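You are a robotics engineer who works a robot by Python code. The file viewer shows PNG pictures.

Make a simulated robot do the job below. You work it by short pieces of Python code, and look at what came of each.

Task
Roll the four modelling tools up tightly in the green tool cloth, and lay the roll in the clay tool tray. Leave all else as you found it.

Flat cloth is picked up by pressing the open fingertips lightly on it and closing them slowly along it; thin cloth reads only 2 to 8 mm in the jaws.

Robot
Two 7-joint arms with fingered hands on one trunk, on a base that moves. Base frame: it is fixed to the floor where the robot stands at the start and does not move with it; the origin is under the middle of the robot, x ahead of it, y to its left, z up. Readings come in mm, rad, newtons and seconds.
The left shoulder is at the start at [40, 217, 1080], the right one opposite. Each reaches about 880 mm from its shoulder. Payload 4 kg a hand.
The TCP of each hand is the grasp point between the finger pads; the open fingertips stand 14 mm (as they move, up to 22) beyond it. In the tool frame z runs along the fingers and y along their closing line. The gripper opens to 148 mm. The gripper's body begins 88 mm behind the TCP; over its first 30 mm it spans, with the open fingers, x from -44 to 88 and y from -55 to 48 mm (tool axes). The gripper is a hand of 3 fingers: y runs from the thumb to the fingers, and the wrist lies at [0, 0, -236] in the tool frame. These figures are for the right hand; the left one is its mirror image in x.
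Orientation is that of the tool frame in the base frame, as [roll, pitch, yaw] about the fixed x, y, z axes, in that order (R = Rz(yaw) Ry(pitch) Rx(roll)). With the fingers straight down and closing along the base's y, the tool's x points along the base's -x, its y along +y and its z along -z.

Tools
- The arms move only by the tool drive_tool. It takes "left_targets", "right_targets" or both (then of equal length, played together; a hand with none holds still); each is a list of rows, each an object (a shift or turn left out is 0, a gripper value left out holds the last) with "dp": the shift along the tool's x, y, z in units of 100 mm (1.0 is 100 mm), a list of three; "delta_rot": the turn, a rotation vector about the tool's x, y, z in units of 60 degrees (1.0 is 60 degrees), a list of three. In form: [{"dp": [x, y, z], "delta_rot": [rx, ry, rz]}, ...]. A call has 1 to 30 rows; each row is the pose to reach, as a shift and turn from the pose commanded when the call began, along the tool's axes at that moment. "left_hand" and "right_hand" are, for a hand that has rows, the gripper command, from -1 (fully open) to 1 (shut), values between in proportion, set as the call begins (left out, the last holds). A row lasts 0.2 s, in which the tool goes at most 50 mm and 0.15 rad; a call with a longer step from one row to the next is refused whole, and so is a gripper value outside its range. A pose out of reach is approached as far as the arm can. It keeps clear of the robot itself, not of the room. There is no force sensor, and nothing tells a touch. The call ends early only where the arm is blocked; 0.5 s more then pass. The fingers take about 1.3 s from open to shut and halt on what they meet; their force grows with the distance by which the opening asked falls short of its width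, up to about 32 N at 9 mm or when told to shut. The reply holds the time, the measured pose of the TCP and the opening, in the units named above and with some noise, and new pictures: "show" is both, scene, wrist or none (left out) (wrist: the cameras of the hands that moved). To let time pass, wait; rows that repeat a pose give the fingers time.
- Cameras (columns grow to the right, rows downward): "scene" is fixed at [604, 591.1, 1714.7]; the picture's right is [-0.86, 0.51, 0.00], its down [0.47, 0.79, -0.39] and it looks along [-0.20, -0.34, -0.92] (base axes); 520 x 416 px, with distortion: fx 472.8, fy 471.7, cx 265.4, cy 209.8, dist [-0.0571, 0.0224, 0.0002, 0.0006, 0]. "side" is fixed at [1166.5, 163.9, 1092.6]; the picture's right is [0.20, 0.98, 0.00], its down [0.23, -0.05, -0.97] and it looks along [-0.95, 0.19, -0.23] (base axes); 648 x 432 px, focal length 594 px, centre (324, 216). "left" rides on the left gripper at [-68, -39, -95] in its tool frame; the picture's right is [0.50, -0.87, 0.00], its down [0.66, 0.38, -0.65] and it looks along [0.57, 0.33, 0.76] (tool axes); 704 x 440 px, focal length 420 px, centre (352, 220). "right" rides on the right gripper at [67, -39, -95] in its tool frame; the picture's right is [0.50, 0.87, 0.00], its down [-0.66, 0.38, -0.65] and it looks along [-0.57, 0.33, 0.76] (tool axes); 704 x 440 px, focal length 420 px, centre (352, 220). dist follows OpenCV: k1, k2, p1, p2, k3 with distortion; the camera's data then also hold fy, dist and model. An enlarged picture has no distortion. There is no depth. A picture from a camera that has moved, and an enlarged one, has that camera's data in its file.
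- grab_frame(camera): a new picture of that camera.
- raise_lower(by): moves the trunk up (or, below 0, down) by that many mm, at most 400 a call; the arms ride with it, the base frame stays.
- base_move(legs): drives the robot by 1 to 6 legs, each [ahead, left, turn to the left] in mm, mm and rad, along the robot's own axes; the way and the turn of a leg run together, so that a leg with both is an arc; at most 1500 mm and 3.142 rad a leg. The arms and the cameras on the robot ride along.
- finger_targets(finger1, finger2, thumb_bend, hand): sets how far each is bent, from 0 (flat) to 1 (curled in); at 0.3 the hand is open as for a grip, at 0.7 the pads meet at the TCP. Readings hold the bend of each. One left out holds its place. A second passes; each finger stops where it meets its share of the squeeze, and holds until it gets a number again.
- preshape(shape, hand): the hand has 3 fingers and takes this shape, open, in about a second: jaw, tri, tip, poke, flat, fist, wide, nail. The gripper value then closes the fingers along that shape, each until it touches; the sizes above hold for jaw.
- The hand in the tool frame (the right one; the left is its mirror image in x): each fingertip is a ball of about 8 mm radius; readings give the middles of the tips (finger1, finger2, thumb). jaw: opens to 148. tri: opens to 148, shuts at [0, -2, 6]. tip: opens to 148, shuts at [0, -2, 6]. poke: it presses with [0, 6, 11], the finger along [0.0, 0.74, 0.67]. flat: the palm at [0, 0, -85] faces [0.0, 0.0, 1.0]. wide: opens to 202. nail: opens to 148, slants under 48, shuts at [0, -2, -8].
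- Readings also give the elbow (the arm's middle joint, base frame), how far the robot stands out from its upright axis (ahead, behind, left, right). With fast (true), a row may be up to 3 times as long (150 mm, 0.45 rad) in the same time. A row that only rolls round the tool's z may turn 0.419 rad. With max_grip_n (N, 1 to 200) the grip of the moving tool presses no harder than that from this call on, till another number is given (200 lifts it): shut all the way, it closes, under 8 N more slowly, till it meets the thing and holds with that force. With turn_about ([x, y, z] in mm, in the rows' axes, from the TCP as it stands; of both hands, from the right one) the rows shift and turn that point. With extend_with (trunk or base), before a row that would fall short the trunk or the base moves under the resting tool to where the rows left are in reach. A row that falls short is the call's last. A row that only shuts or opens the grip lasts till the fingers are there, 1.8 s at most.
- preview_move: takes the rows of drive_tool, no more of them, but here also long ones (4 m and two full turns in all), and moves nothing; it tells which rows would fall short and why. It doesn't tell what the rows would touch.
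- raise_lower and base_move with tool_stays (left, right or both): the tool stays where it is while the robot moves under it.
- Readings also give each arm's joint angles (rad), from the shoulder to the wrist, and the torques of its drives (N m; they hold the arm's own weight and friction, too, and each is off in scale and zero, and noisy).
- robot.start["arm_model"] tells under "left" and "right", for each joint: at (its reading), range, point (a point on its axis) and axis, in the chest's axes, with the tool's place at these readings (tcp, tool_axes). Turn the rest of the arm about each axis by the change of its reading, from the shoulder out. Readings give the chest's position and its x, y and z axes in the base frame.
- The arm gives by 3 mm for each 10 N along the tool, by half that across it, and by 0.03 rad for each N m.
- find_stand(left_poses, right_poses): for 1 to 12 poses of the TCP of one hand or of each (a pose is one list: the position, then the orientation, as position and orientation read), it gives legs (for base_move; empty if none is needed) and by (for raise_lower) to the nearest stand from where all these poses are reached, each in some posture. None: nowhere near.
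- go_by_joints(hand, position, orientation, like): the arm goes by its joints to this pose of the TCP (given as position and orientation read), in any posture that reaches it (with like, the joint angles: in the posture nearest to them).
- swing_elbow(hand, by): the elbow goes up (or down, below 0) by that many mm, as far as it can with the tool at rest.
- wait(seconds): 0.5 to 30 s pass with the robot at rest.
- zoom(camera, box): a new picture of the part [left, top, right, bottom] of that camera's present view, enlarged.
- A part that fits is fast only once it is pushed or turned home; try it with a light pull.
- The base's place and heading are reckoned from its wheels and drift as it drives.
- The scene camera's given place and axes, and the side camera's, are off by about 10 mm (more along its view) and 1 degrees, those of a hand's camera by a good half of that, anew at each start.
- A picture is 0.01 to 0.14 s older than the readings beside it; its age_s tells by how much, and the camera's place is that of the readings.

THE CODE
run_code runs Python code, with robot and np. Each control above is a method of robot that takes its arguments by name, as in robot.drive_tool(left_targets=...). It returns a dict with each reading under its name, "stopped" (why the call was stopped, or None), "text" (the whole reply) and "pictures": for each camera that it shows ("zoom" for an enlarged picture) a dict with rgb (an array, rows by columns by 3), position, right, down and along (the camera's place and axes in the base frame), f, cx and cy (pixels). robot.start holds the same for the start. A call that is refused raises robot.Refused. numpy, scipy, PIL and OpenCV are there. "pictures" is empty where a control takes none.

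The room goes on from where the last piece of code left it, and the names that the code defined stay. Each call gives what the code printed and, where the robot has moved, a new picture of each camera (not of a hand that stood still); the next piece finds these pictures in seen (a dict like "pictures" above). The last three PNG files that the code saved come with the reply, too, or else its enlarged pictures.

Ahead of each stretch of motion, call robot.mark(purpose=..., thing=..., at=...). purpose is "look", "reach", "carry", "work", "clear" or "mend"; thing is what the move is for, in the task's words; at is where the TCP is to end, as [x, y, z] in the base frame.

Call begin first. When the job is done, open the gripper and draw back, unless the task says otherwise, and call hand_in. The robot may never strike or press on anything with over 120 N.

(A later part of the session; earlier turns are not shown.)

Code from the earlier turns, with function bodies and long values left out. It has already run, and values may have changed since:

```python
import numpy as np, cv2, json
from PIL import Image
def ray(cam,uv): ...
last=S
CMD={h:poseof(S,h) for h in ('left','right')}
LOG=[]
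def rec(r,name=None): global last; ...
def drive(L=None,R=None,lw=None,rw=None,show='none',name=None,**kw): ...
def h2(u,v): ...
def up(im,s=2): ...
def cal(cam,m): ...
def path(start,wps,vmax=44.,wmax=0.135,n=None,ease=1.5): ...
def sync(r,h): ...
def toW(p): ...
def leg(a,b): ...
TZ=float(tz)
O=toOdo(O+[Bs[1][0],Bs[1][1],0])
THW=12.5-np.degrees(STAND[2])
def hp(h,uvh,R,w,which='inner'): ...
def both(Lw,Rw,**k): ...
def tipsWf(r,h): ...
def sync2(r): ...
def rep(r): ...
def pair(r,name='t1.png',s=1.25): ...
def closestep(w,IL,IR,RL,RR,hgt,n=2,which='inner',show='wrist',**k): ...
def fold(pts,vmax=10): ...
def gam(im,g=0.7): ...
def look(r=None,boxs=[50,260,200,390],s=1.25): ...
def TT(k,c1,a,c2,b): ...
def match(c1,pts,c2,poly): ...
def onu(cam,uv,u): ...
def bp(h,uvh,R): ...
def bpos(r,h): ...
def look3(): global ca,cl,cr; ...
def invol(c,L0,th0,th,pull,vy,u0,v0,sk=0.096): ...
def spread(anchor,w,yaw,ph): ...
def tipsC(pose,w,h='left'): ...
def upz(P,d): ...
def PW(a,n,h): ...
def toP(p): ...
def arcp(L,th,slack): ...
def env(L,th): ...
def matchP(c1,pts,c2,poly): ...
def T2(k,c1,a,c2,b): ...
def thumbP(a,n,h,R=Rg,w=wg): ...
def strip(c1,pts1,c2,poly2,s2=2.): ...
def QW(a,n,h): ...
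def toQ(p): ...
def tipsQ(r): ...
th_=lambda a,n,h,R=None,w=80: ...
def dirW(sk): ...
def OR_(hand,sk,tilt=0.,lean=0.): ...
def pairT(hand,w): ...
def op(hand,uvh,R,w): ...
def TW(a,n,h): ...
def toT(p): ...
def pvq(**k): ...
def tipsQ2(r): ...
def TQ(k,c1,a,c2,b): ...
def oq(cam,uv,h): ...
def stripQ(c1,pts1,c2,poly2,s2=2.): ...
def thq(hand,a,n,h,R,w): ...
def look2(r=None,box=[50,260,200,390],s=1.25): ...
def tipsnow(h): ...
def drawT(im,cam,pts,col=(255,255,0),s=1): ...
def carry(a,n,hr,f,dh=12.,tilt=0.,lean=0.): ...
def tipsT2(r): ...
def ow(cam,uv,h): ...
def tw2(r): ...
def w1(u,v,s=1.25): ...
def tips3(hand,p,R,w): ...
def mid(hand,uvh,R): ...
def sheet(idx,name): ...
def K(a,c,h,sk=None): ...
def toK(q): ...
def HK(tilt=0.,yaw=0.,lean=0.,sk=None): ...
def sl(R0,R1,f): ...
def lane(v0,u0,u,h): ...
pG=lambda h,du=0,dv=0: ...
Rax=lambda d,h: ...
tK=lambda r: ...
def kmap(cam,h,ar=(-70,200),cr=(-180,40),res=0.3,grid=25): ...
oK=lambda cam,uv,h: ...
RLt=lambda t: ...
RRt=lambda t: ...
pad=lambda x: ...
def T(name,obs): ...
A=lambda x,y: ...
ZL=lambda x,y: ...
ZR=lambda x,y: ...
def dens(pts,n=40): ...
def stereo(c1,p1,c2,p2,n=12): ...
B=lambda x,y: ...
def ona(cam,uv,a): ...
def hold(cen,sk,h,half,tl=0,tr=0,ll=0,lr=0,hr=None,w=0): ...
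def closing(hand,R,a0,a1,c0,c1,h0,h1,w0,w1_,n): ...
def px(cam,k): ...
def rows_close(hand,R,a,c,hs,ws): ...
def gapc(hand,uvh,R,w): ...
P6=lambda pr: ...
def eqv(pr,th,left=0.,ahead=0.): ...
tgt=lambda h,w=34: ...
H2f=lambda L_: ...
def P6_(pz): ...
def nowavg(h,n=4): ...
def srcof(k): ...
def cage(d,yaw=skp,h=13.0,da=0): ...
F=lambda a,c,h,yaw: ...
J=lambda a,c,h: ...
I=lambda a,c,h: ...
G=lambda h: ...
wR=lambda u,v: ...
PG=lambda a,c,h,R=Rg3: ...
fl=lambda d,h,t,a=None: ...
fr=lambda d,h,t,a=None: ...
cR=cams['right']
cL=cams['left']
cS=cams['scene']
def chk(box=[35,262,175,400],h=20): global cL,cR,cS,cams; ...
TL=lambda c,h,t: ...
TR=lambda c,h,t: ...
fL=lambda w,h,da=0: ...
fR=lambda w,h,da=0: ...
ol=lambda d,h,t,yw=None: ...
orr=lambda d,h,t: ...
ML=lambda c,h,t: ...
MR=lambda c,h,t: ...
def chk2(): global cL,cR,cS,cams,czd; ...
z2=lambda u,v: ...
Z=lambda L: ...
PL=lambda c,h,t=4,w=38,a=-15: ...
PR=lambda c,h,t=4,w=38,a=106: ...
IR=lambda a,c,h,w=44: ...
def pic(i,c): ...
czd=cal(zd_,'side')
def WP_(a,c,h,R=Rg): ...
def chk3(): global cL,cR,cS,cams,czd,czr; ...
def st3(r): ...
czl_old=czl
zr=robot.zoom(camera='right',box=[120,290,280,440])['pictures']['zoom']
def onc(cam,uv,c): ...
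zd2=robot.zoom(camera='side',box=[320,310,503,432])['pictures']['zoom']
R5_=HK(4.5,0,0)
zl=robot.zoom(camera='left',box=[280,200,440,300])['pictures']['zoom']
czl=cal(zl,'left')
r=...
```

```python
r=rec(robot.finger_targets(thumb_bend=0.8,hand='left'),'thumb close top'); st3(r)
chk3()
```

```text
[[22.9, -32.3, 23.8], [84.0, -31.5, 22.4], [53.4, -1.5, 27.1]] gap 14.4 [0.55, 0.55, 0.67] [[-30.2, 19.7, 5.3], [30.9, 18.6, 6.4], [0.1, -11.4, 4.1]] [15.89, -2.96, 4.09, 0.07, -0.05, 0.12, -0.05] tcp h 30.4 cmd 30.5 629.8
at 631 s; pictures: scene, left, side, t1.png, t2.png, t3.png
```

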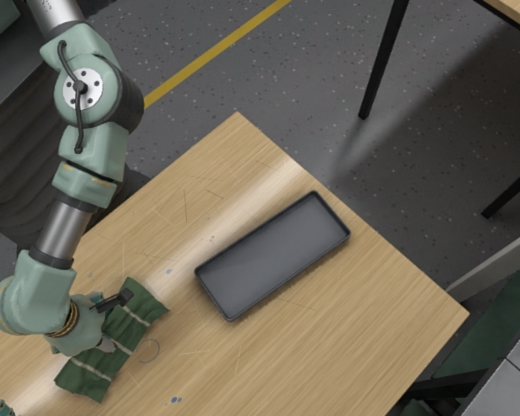

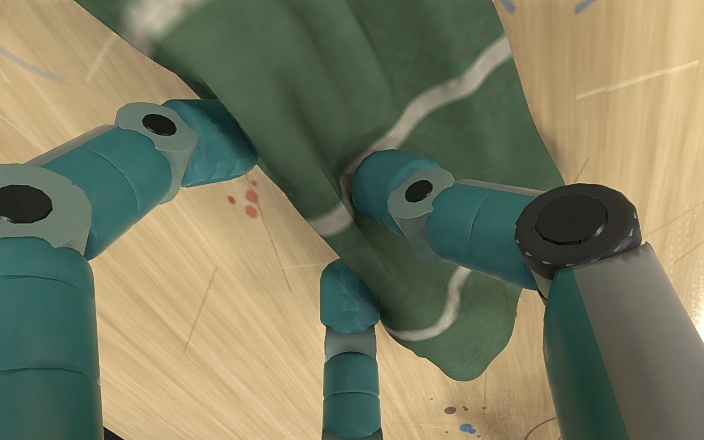

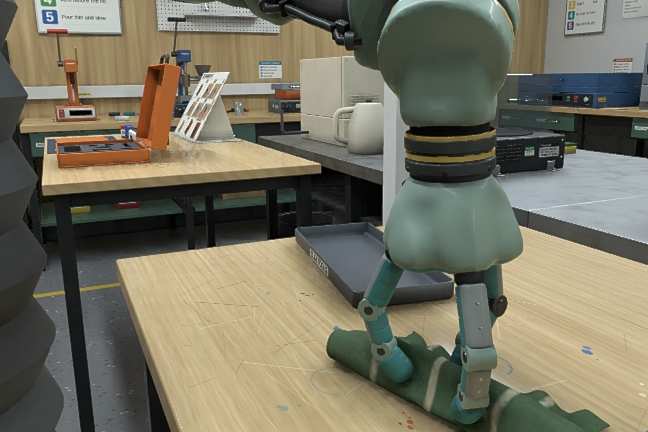

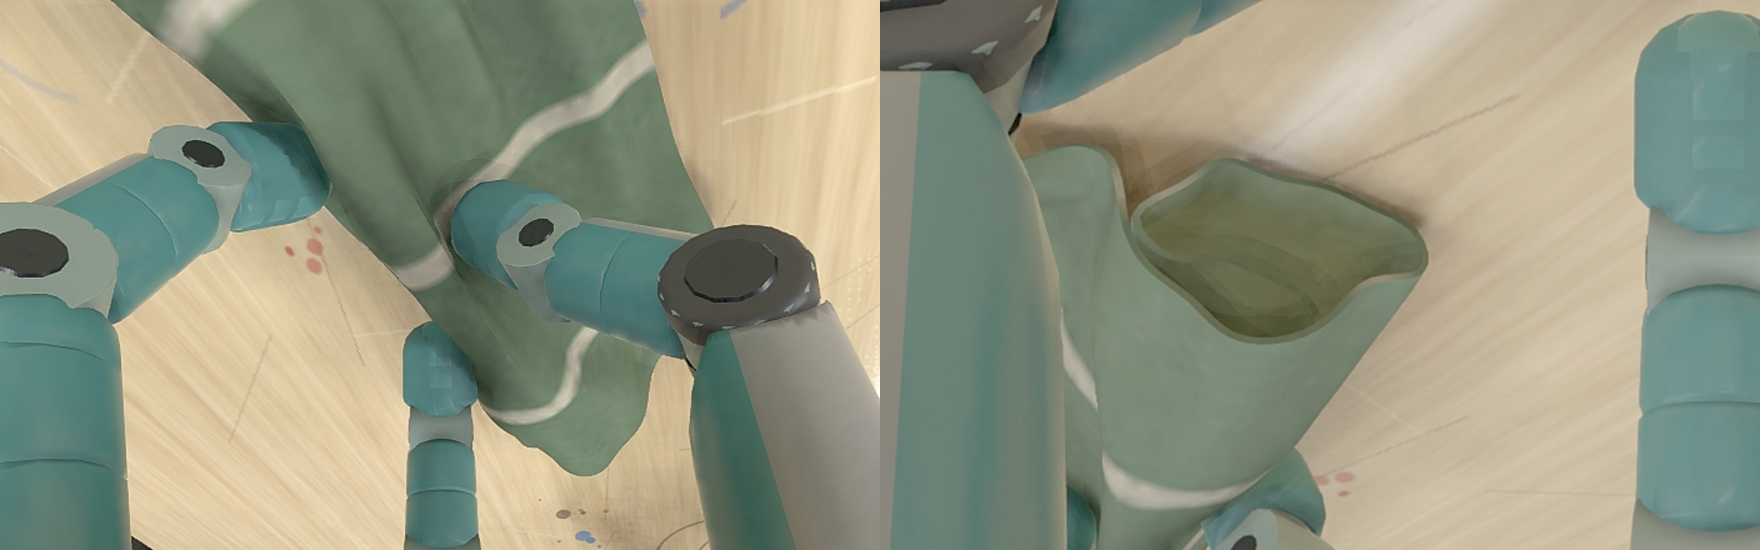

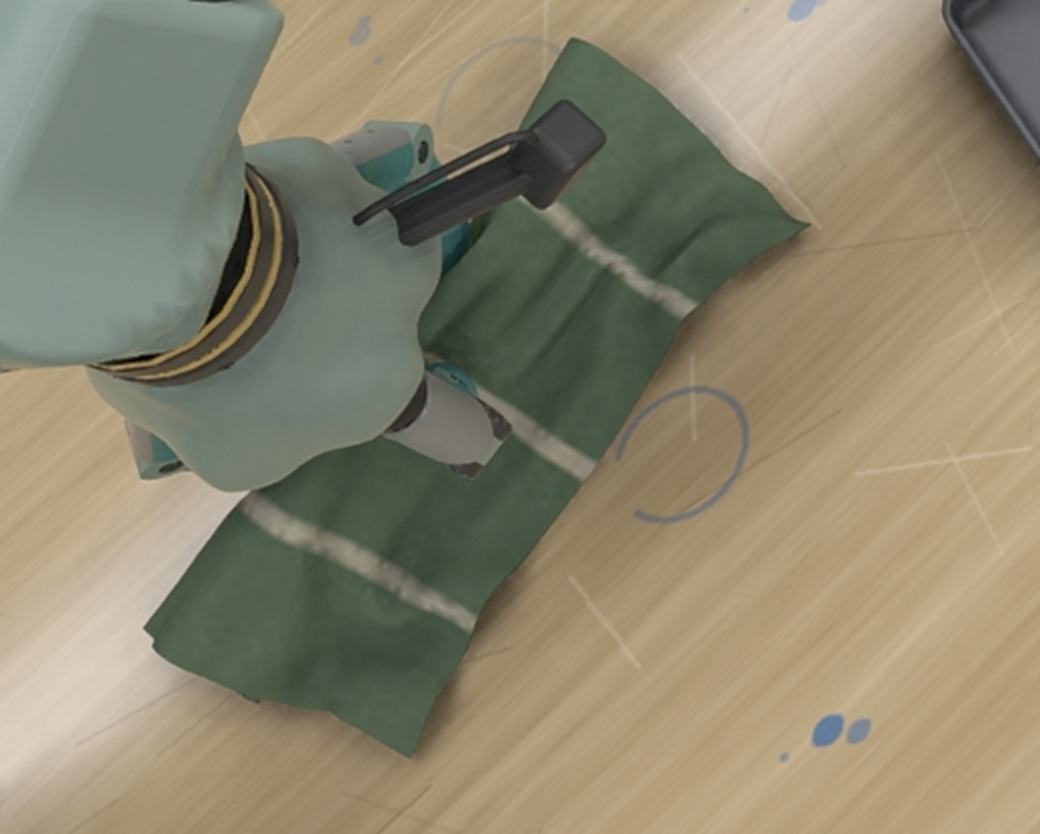

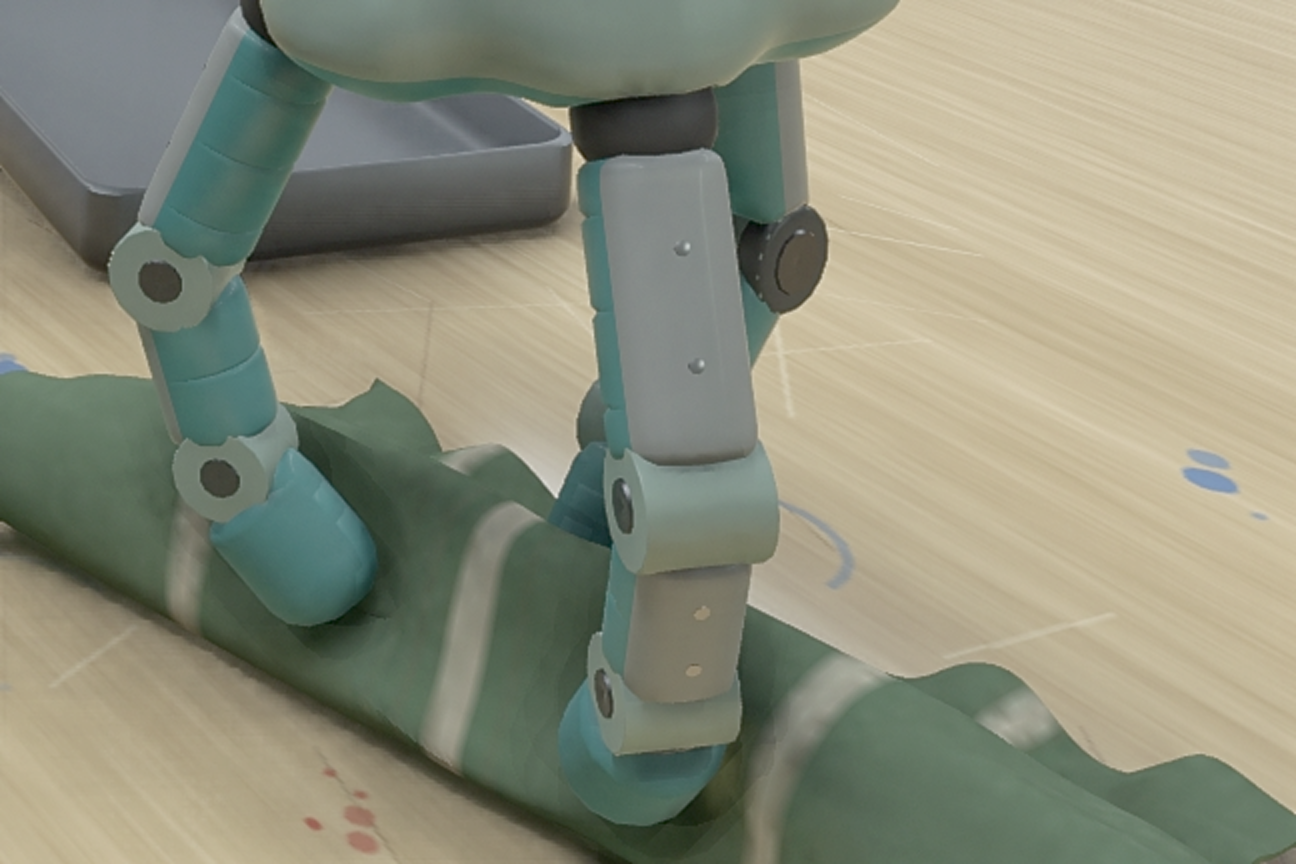

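```python
robot.mark(purpose='carry',thing='the roll',at=WP_(54,-31,48,R5_)[0].tolist())
r=drive(L=path(CMD['left'],[WP_(54,-31,48,R5_)],n=6),name='test lift top'); st3(r)
chk3()
```

```text
[[21.9, -31.4, 49.2], [83.9, -31.0, 48.0], [53.3, -17.9, 57.4]] gap -2.7 [0.55, 0.55, 0.83] [[-30.7, 18.5, 4.7], [31.3, 17.7, 5.6], [0.5, 4.2, -2.7]] [16.58, -1.95, 4.71, -0.24, -0.1, 0.11, -0.07] tcp h 55.1 cmd 55.5 632.2
at 632 s; pictures: scene, left, side, t1.png, t2.png, t3.png
```

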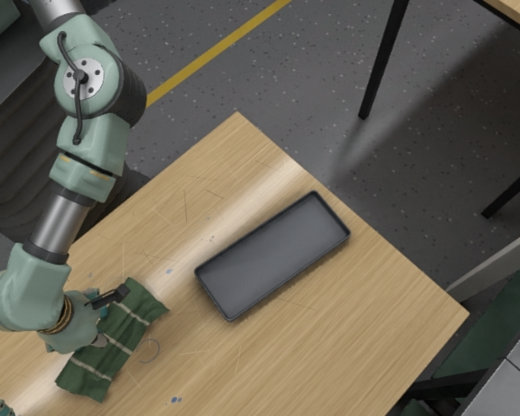

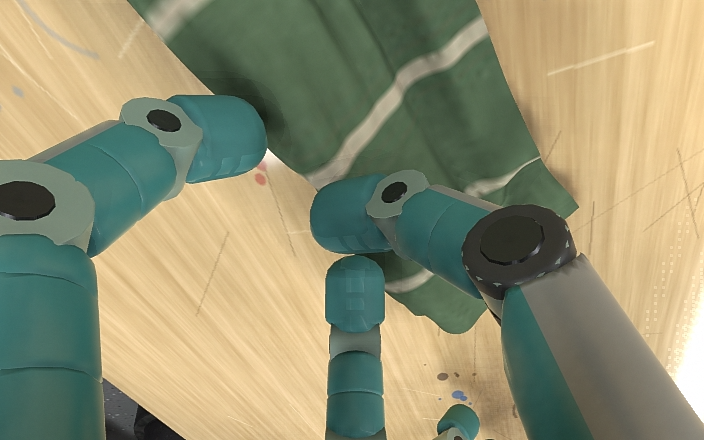

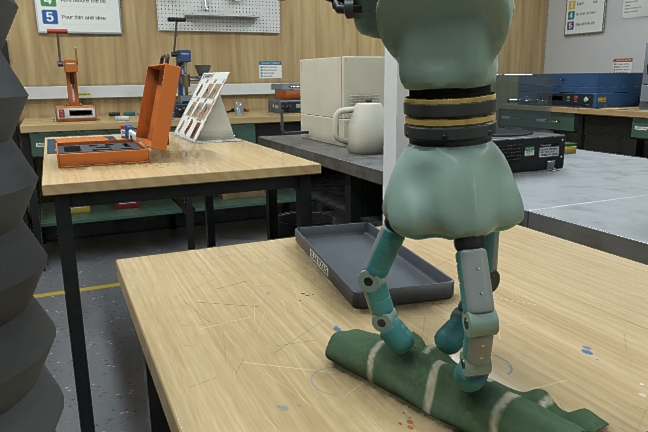

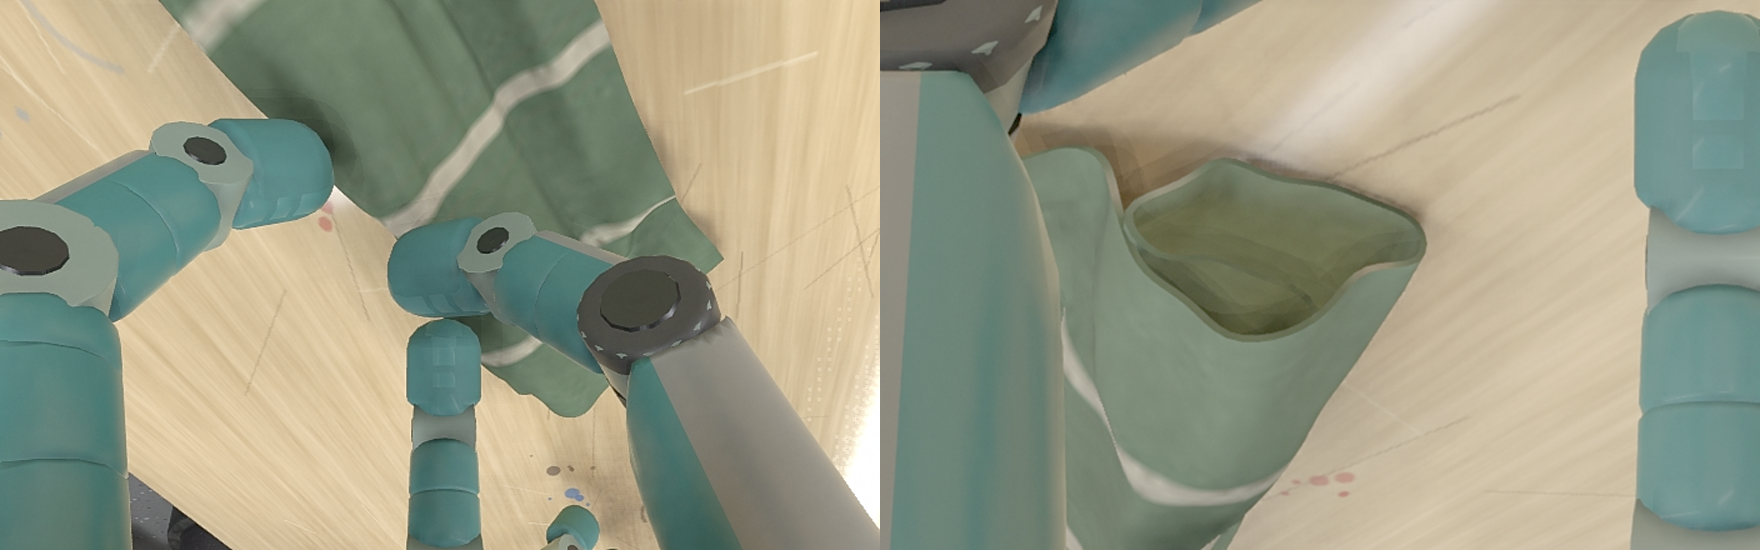

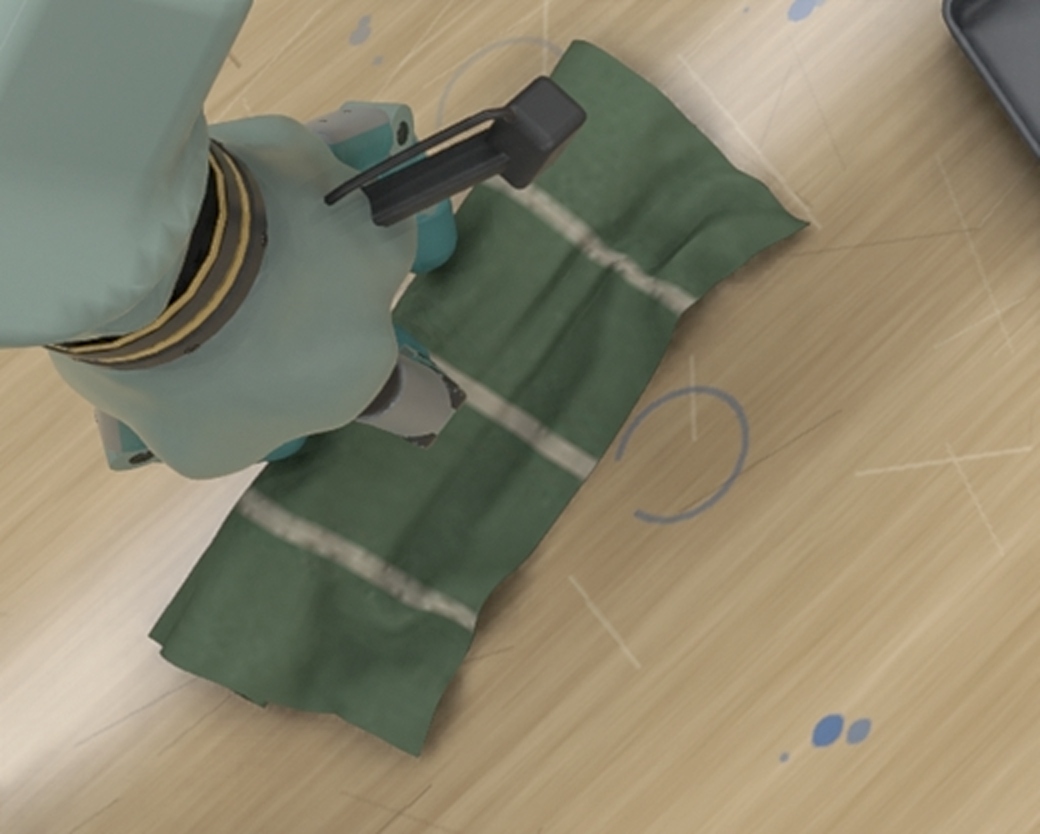

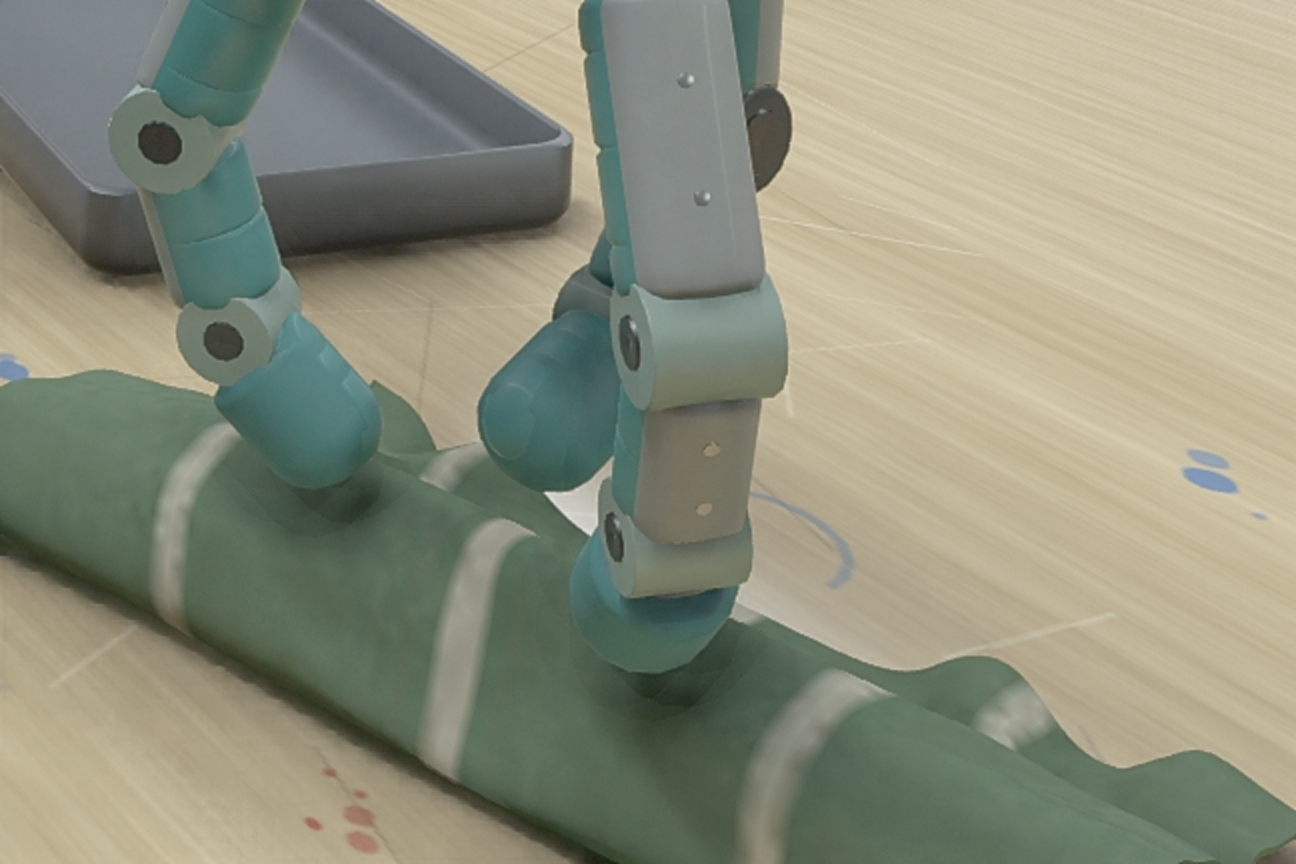

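```python
gS=robot.grab_frame(camera='scene')['pictures']['scene']; cSf=cal(gS,'scene')
gD=robot.grab_frame(camera='side')['pictures']['side']; cDf=cal(gD,'side')
zs=robot.zoom(camera='scene',box=[0,190,200,350])['pictures']['zoom']; czs=cal(zs,'scene')
Image.fromarray(up(gam(zs['rgb'],.8),2)).save('t1.png')
zd_=robot.zoom(camera='side',box=[60,230,363,432])['pictures']['zoom']; czd3=cal(zd_,'side')
Image.fromarray(up(gam(zd_['rgb'],.7),2)).save('t2.png')
Image.fromarray(up(gam(cR['rgb'] if False else robot.grab_frame(camera='right')['pictures']['right']['rgb'],.7),2)).save('t3.png')
print(THW,O,TZ)
```

```text
12.187022375156916 [725.  337.6   0. ] 849.2374221733071
at 632 s; pictures: t1.png, t2.png, t3.png
```

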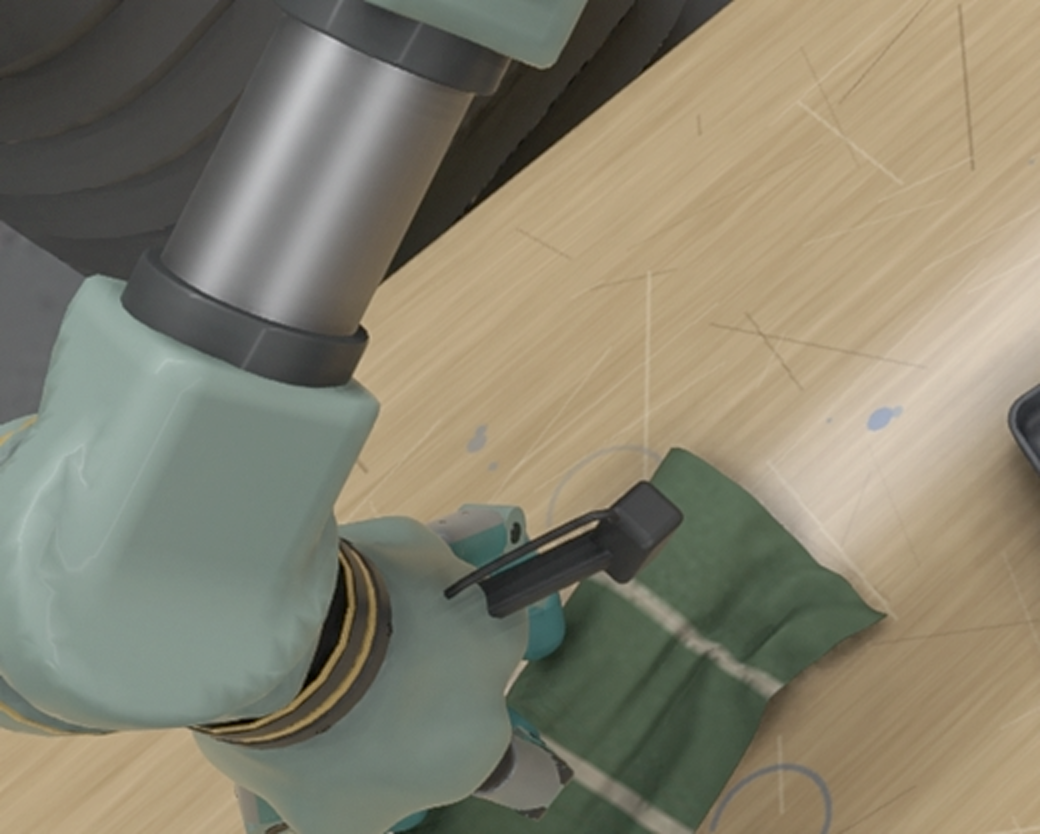

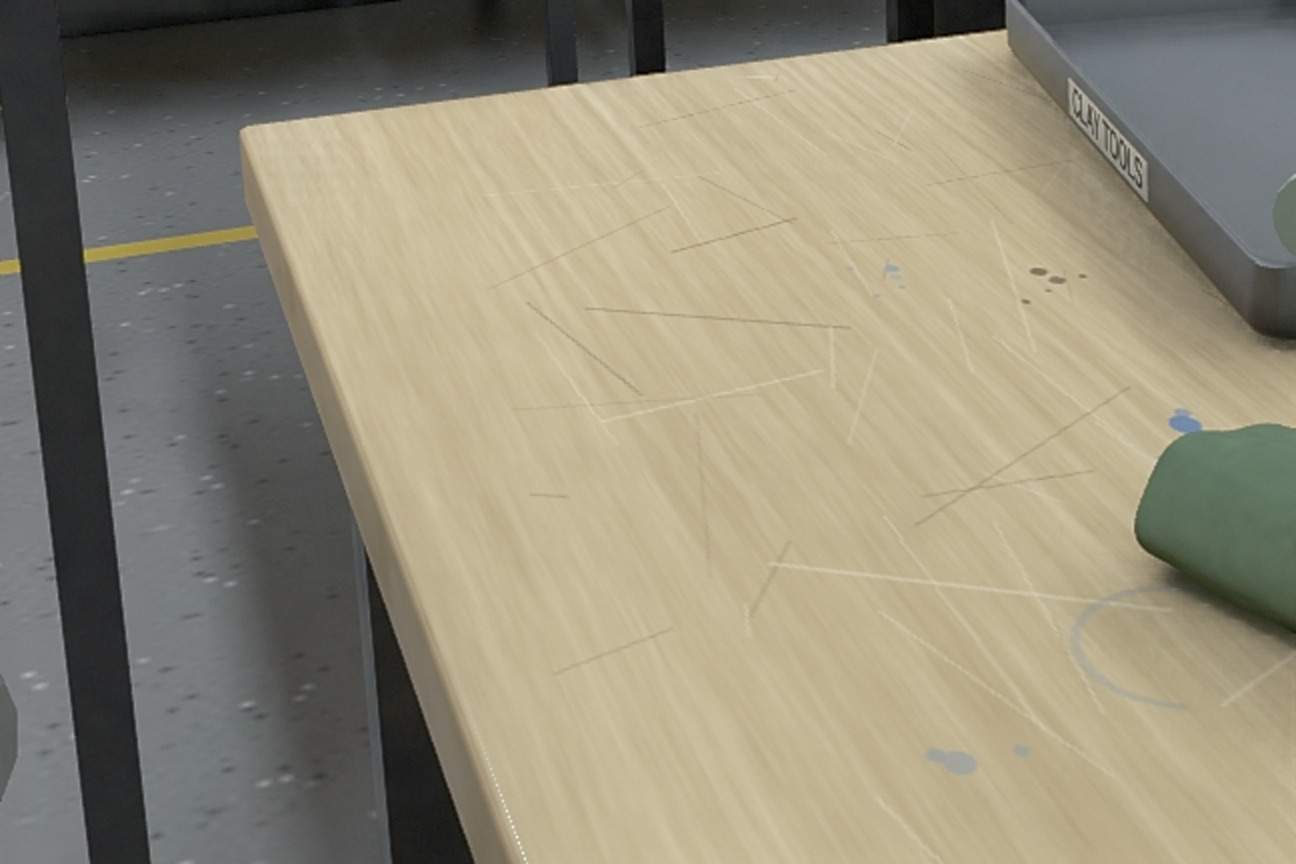

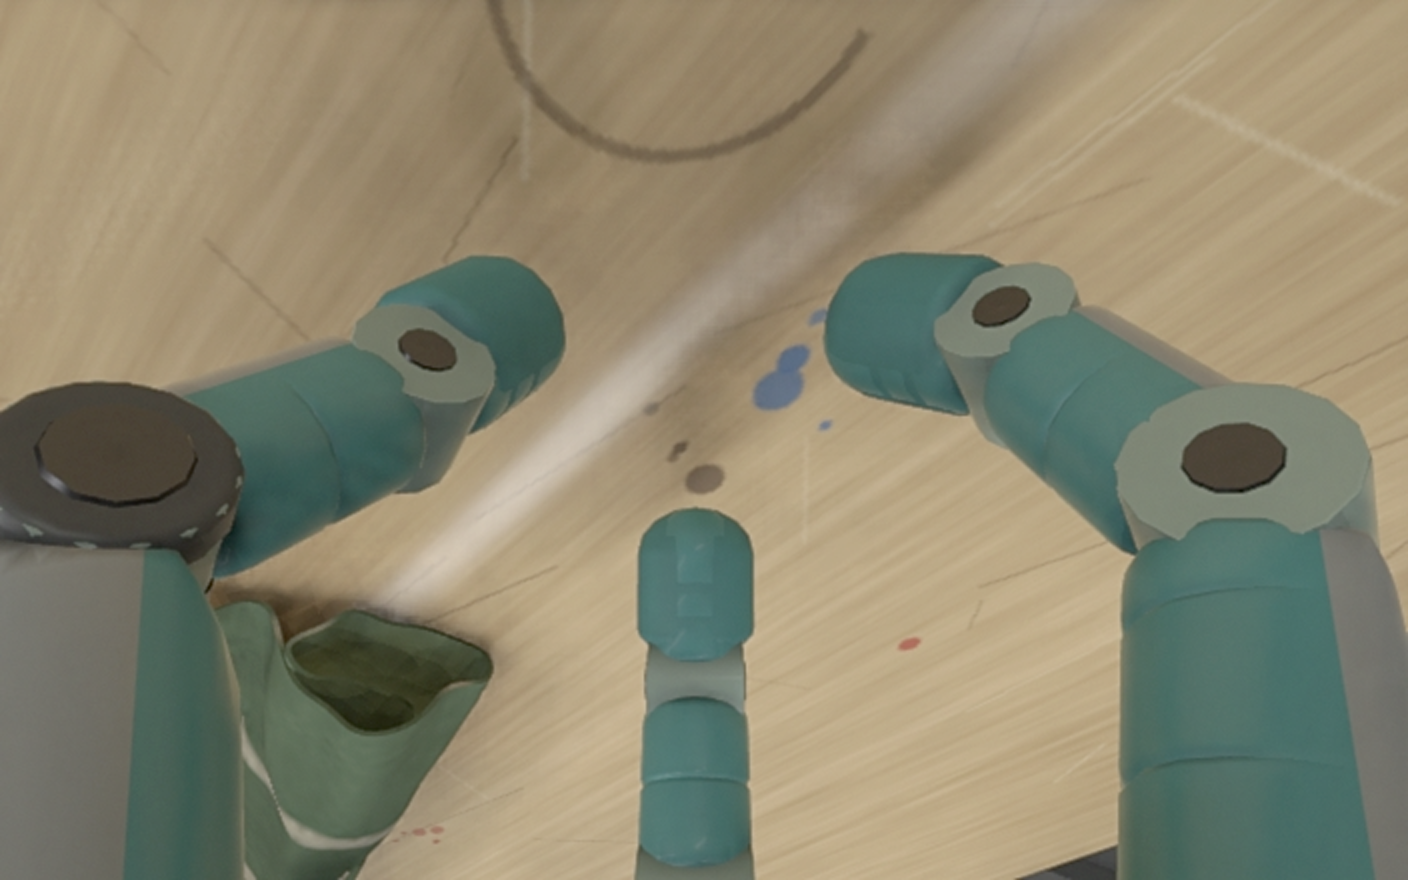

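```python
oW=lambda cam,uv,h: np.round(ow(cam,uv,h),1).tolist()
print('scene',[oW(czs,z2(*uv),-1) for uv in [(385,280),(560,140),(733,0)]])
print('side top',[oW(czd3,z2(*uv),-.5) for uv in [(243,130),(330,355),(420,590),(528,862)]])
gR=cal(robot.grab_frame(camera='right')['pictures']['right'],'right')
print('right',[oW(gR,z2(*uv),-1) for uv in [(1015,879),(1115,847)]])
for i,e in enumerate(LOG[-16:]): print(e[0],end='; ')
Image.fromarray(up(gam(seen['left']['rgb'],.7),2)).save('t1.png')
print()
print('mid stripe'); stereo(czd,Z([(442,770),(445,720),(452,660),(462,600),(480,555),(502,527),(535,535)]),cL,[w1(*p) for p in [(385,225),(410,215),(435,185),(470,145),(495,112),(510,90)]],n=8)
print('right stripe'); stereo(czd,Z([(765,860),(765,810),(780,760),(810,710),(845,680),(885,695)]),cS,[h2(*p) for p in [(243,500),(300,535),(350,558),(400,585),(440,608),(475,622)]],n=8)
Image.fromarray(kmap(cS,10,(-80,180),(-70,100),0.3)).save('t2.png')
```

```text
scene [[-9.8, -192.2, -1.0], [-92.8, -192.6, -1.0], [-179.6, -193.6, -1.0]]
side top [[-451.5, -193.4, -0.5], [-242.2, -191.4, -0.5], [-105.4, -190.2, -0.5], [-0.4, -188.8, -0.5]]
right [[185.2, -193.1, -1.0], [220.8, -194.4, -1.0]]
iron lip; dog ear; over roll 3; nail; nail 62; nail 48; wall and thumb; astride 3; tips down 3; thumb close; ease thumb; lift 8; press under; ride up; thumb close top; test lift top; 
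mid stripe
   [ 58.  -37.3   8.3] 3.4
   [ 55.7 -35.1  13.3] 3.0
   [ 53.5 -32.8  18.3] 2.5
   [ 51.3 -30.5  23.3] 1.9
   [ 49.2 -28.1  28.3] 1.2
   [ 47.6 -25.2  33.1] 0.0
   [ 46.4 -19.4  36.6] 0.0
   [45.  -9.1 32.4] 0.0
right stripe
   [110.  -34.1  18.8] 0.3
   [109.1 -32.7  23.1] 0.7
   [108.5 -31.   27.4] 0.7
   [108.2 -29.2  31.7] 0.3
   [107.8 -25.6  34.9] 0.0
   [107.1 -19.9  36.6] 0.0
   [106.5 -12.9  36.3] 0.0
   [105.8  -3.9  31. ] 0.0
at 632 s; pictures: t1.png, t2.png
```

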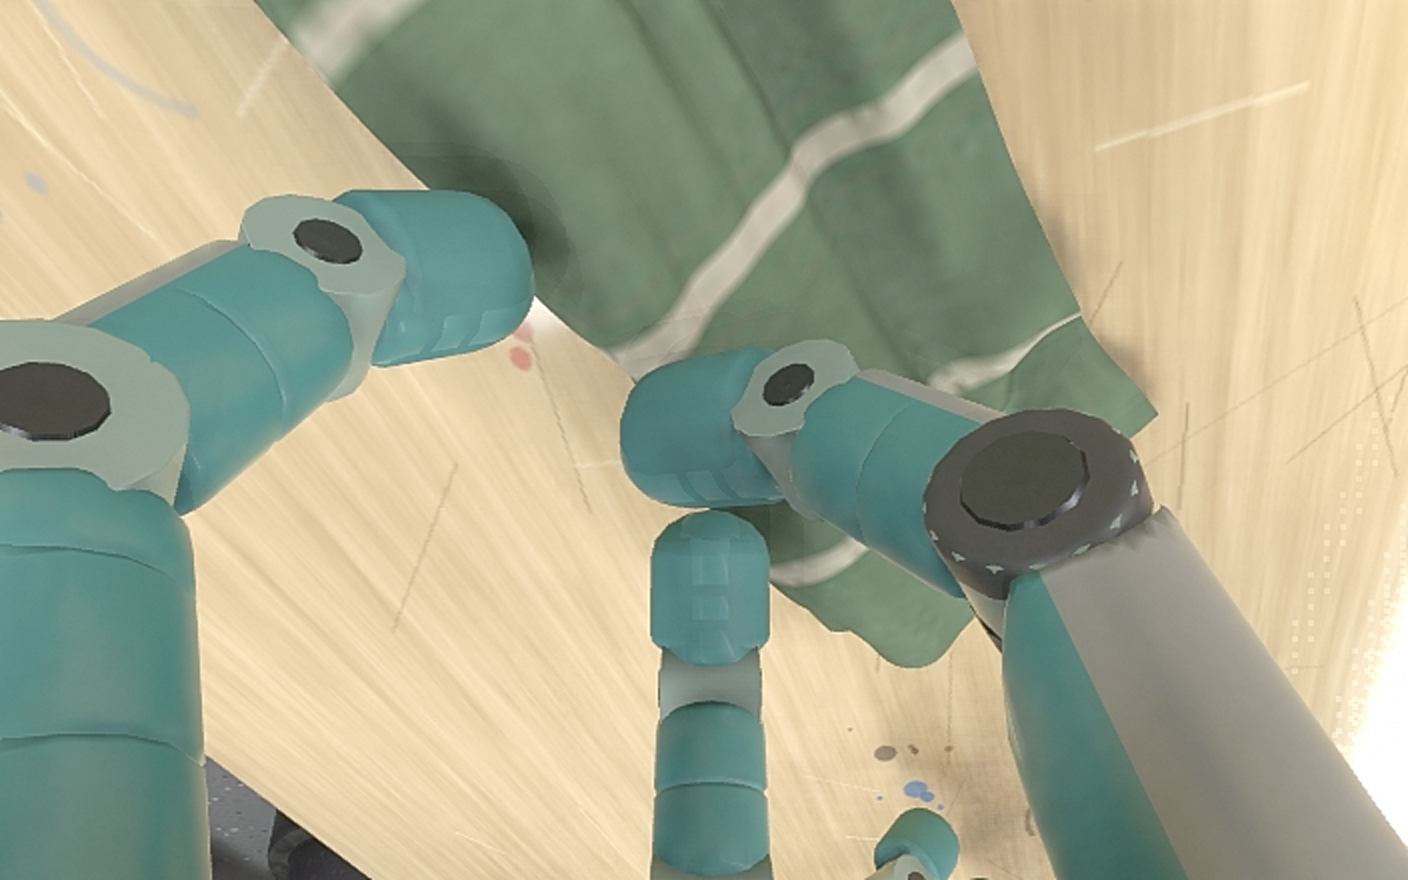

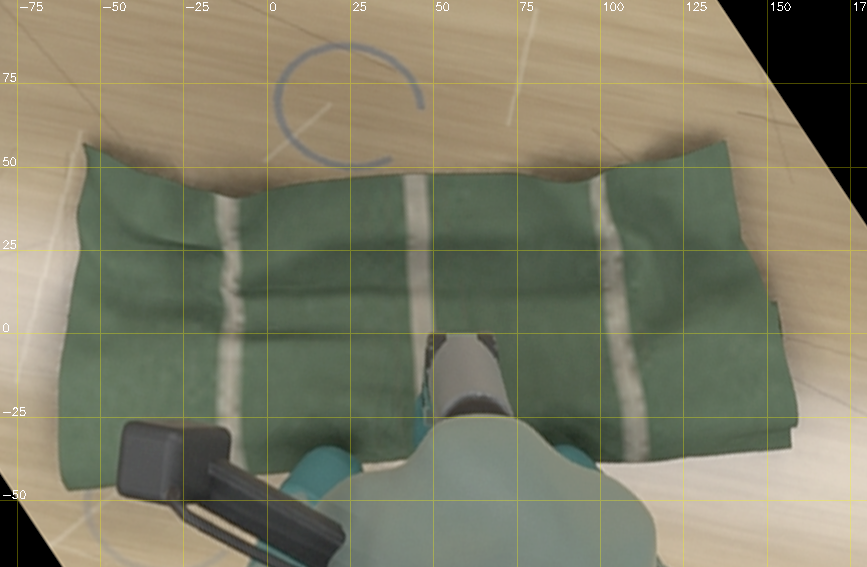

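```python
R4_=HK(4,0,0)
robot.mark(purpose='mend',thing='tail of the green tool cloth: draw the wrap tight',at=WP_(48,42,9.6,R4_)[0].tolist())
mv=dict(L=path(CMD['left'],[WP_(52,-12,52,R4_)+(14,),WP_(49,16,40,R4_)+(14,),WP_(48,28,20,R4_)+(12,),WP_(48,29,9.6,R4_)+(5,)],vmax=14))
pvq(**mv)
r=drive(**mv,max_grip_n=200,name='on tail'); st3(r)
r=drive(L=path(CMD['left'],[WP_(48,43,9.6,R4_)],n=5),name='draw tail'); st3(r)
chk3()
```

```text
[[16.0, 20.3, 36.6], [78.0, 20.8, 35.6], [46.3, 25.3, 53.3]] gap -11.2 [0.55, 0.55, 0.86] [[-30.7, 18.5, 4.7], [31.3, 17.7, 5.6], [-0.5, 12.3, -11.7]] [16.42, -4.58, 3.9, 1.98, -0.18, 0.09, 0.01] tcp h 42.4 cmd 16.9 633.8
[[16.2, 23.4, 37.0], [78.2, 23.8, 36.3], [46.7, 29.7, 53.6]] gap -9.9 [0.55, 0.55, 0.84] [[-30.7, 18.5, 4.7], [31.3, 17.7, 5.6], [-0.2, 10.8, -11.3]] [16.4, -4.35, 3.79, 1.82, -0.21, -0.06, 0.02] tcp h 43.1 cmd 16.9 635.1
at 635 s; pictures: scene, left, side, t1.png, t2.png, t3.png
```

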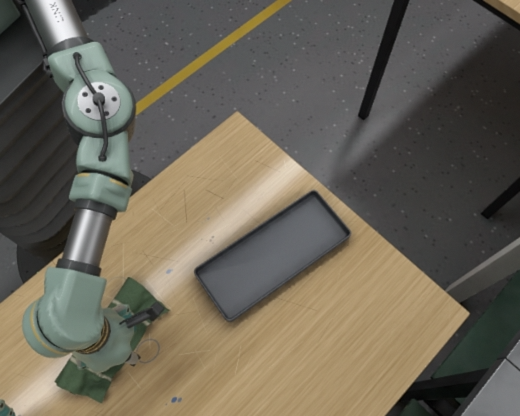

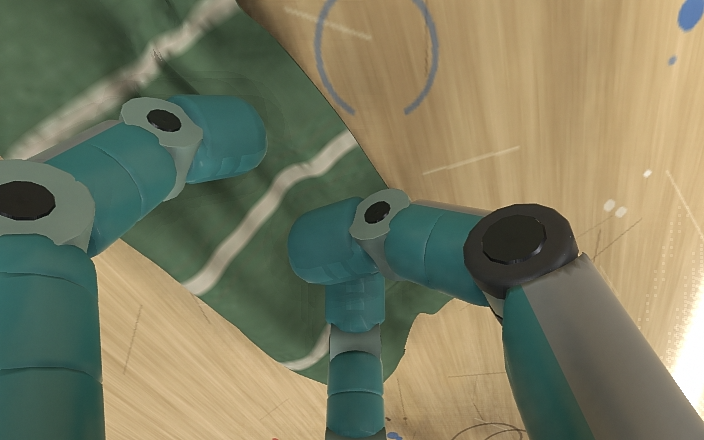

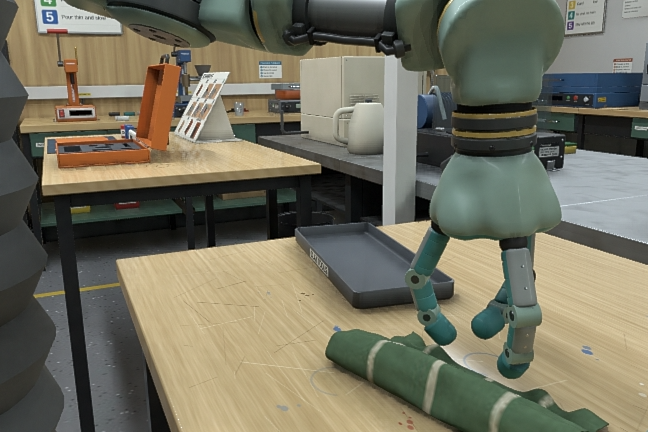

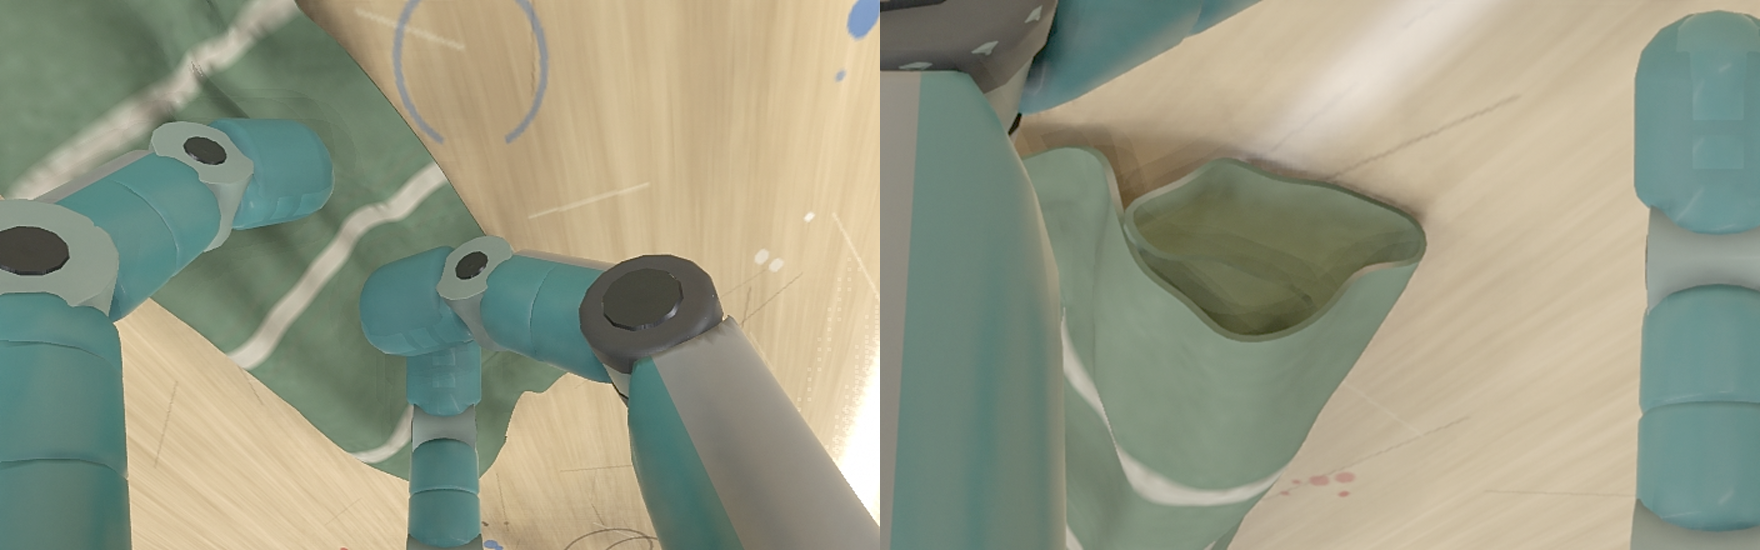

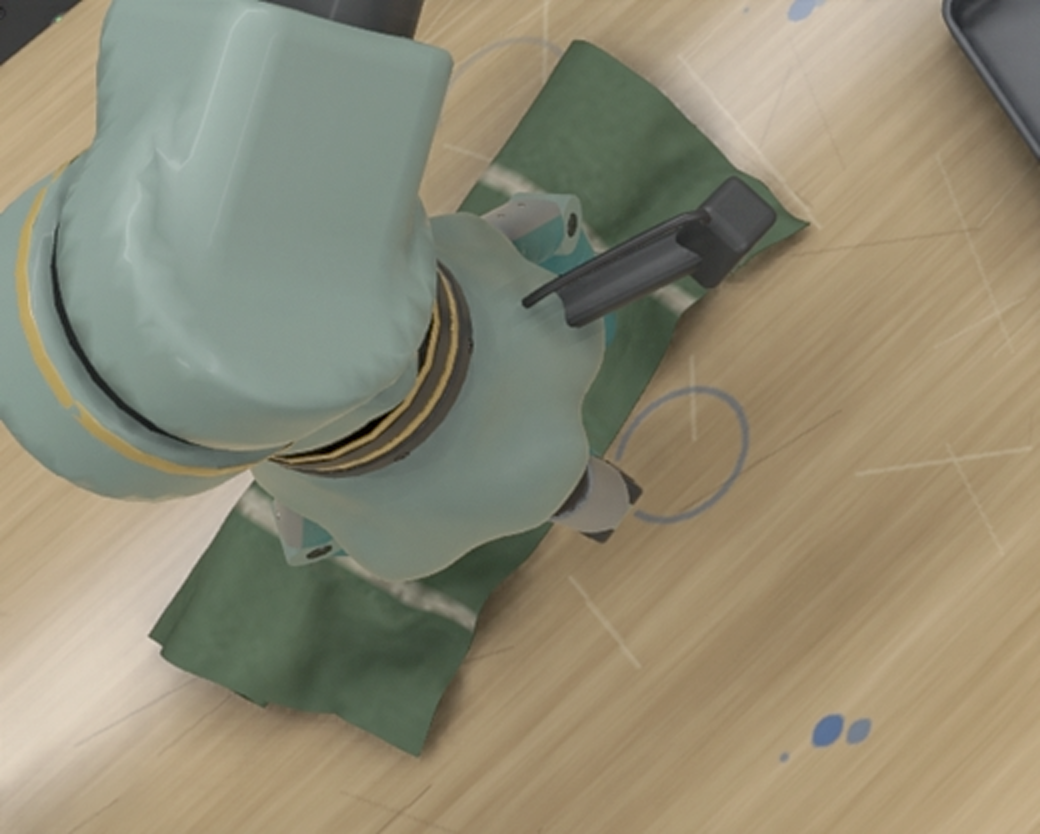

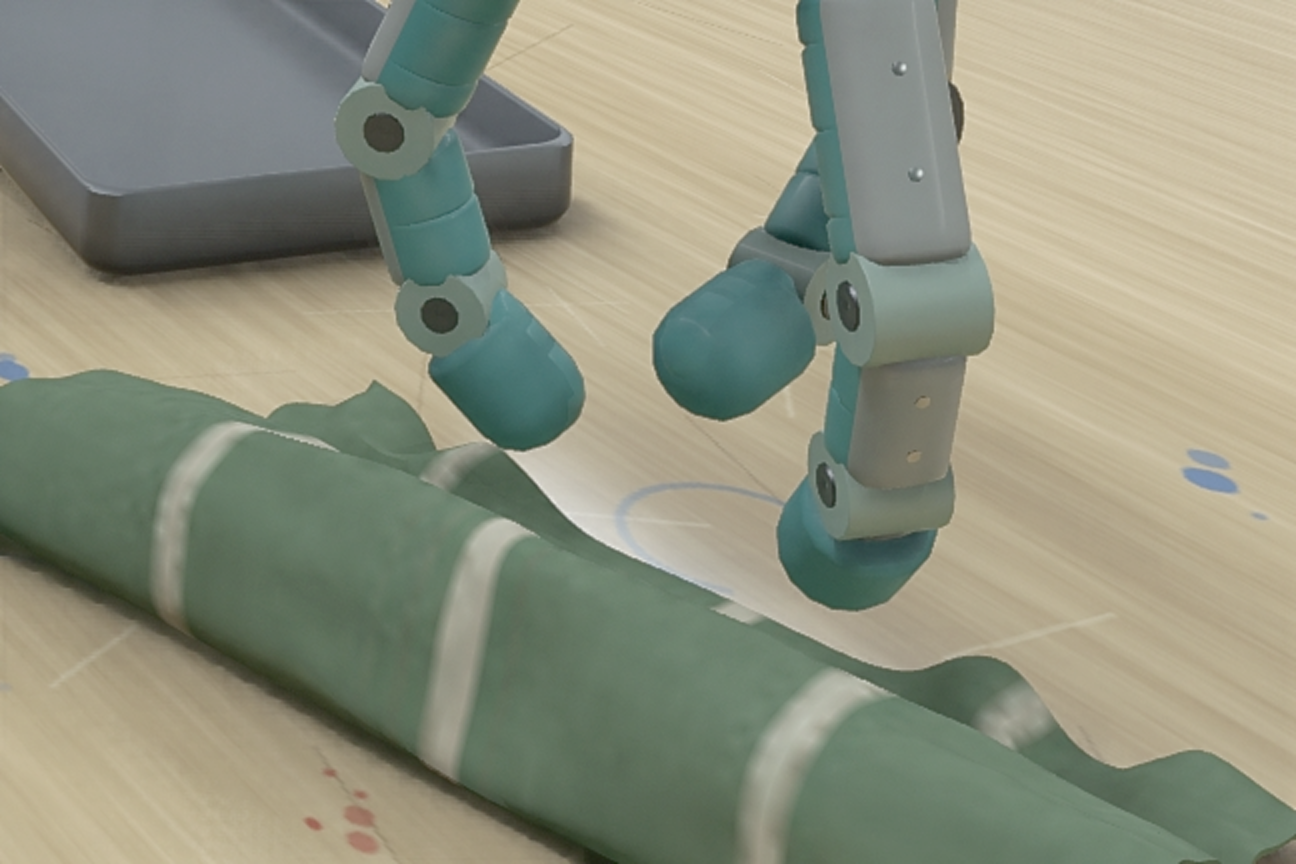

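```python
sync(last,'left'); print(toK(toW(CMD['left'][0])))
for t in (10,14,18):
    Rt_=HK(t,0,0)
    mv=dict(L=path(CMD['left'],[WP_(48,27,24,Rt_)+(10,),WP_(48,29,9.6,Rt_)+(5,),WP_(48,43,9.6,Rt_)+(4,)],vmax=14))
    print(t,len(mv['L']),pvq(**mv))
```

```text
[47.  41.3 43.1]
10 9 left hand would fall short: row 8, 9 (row 8: joint 2 at its end (1 is at the shoulder); short by 4.0 mm and 0.0 rad; the last pose is in reach with the trunk moved by -15
14 10 every row is in reach
18 10 every row is in reach
at 635 s; pictures: scene, side
```

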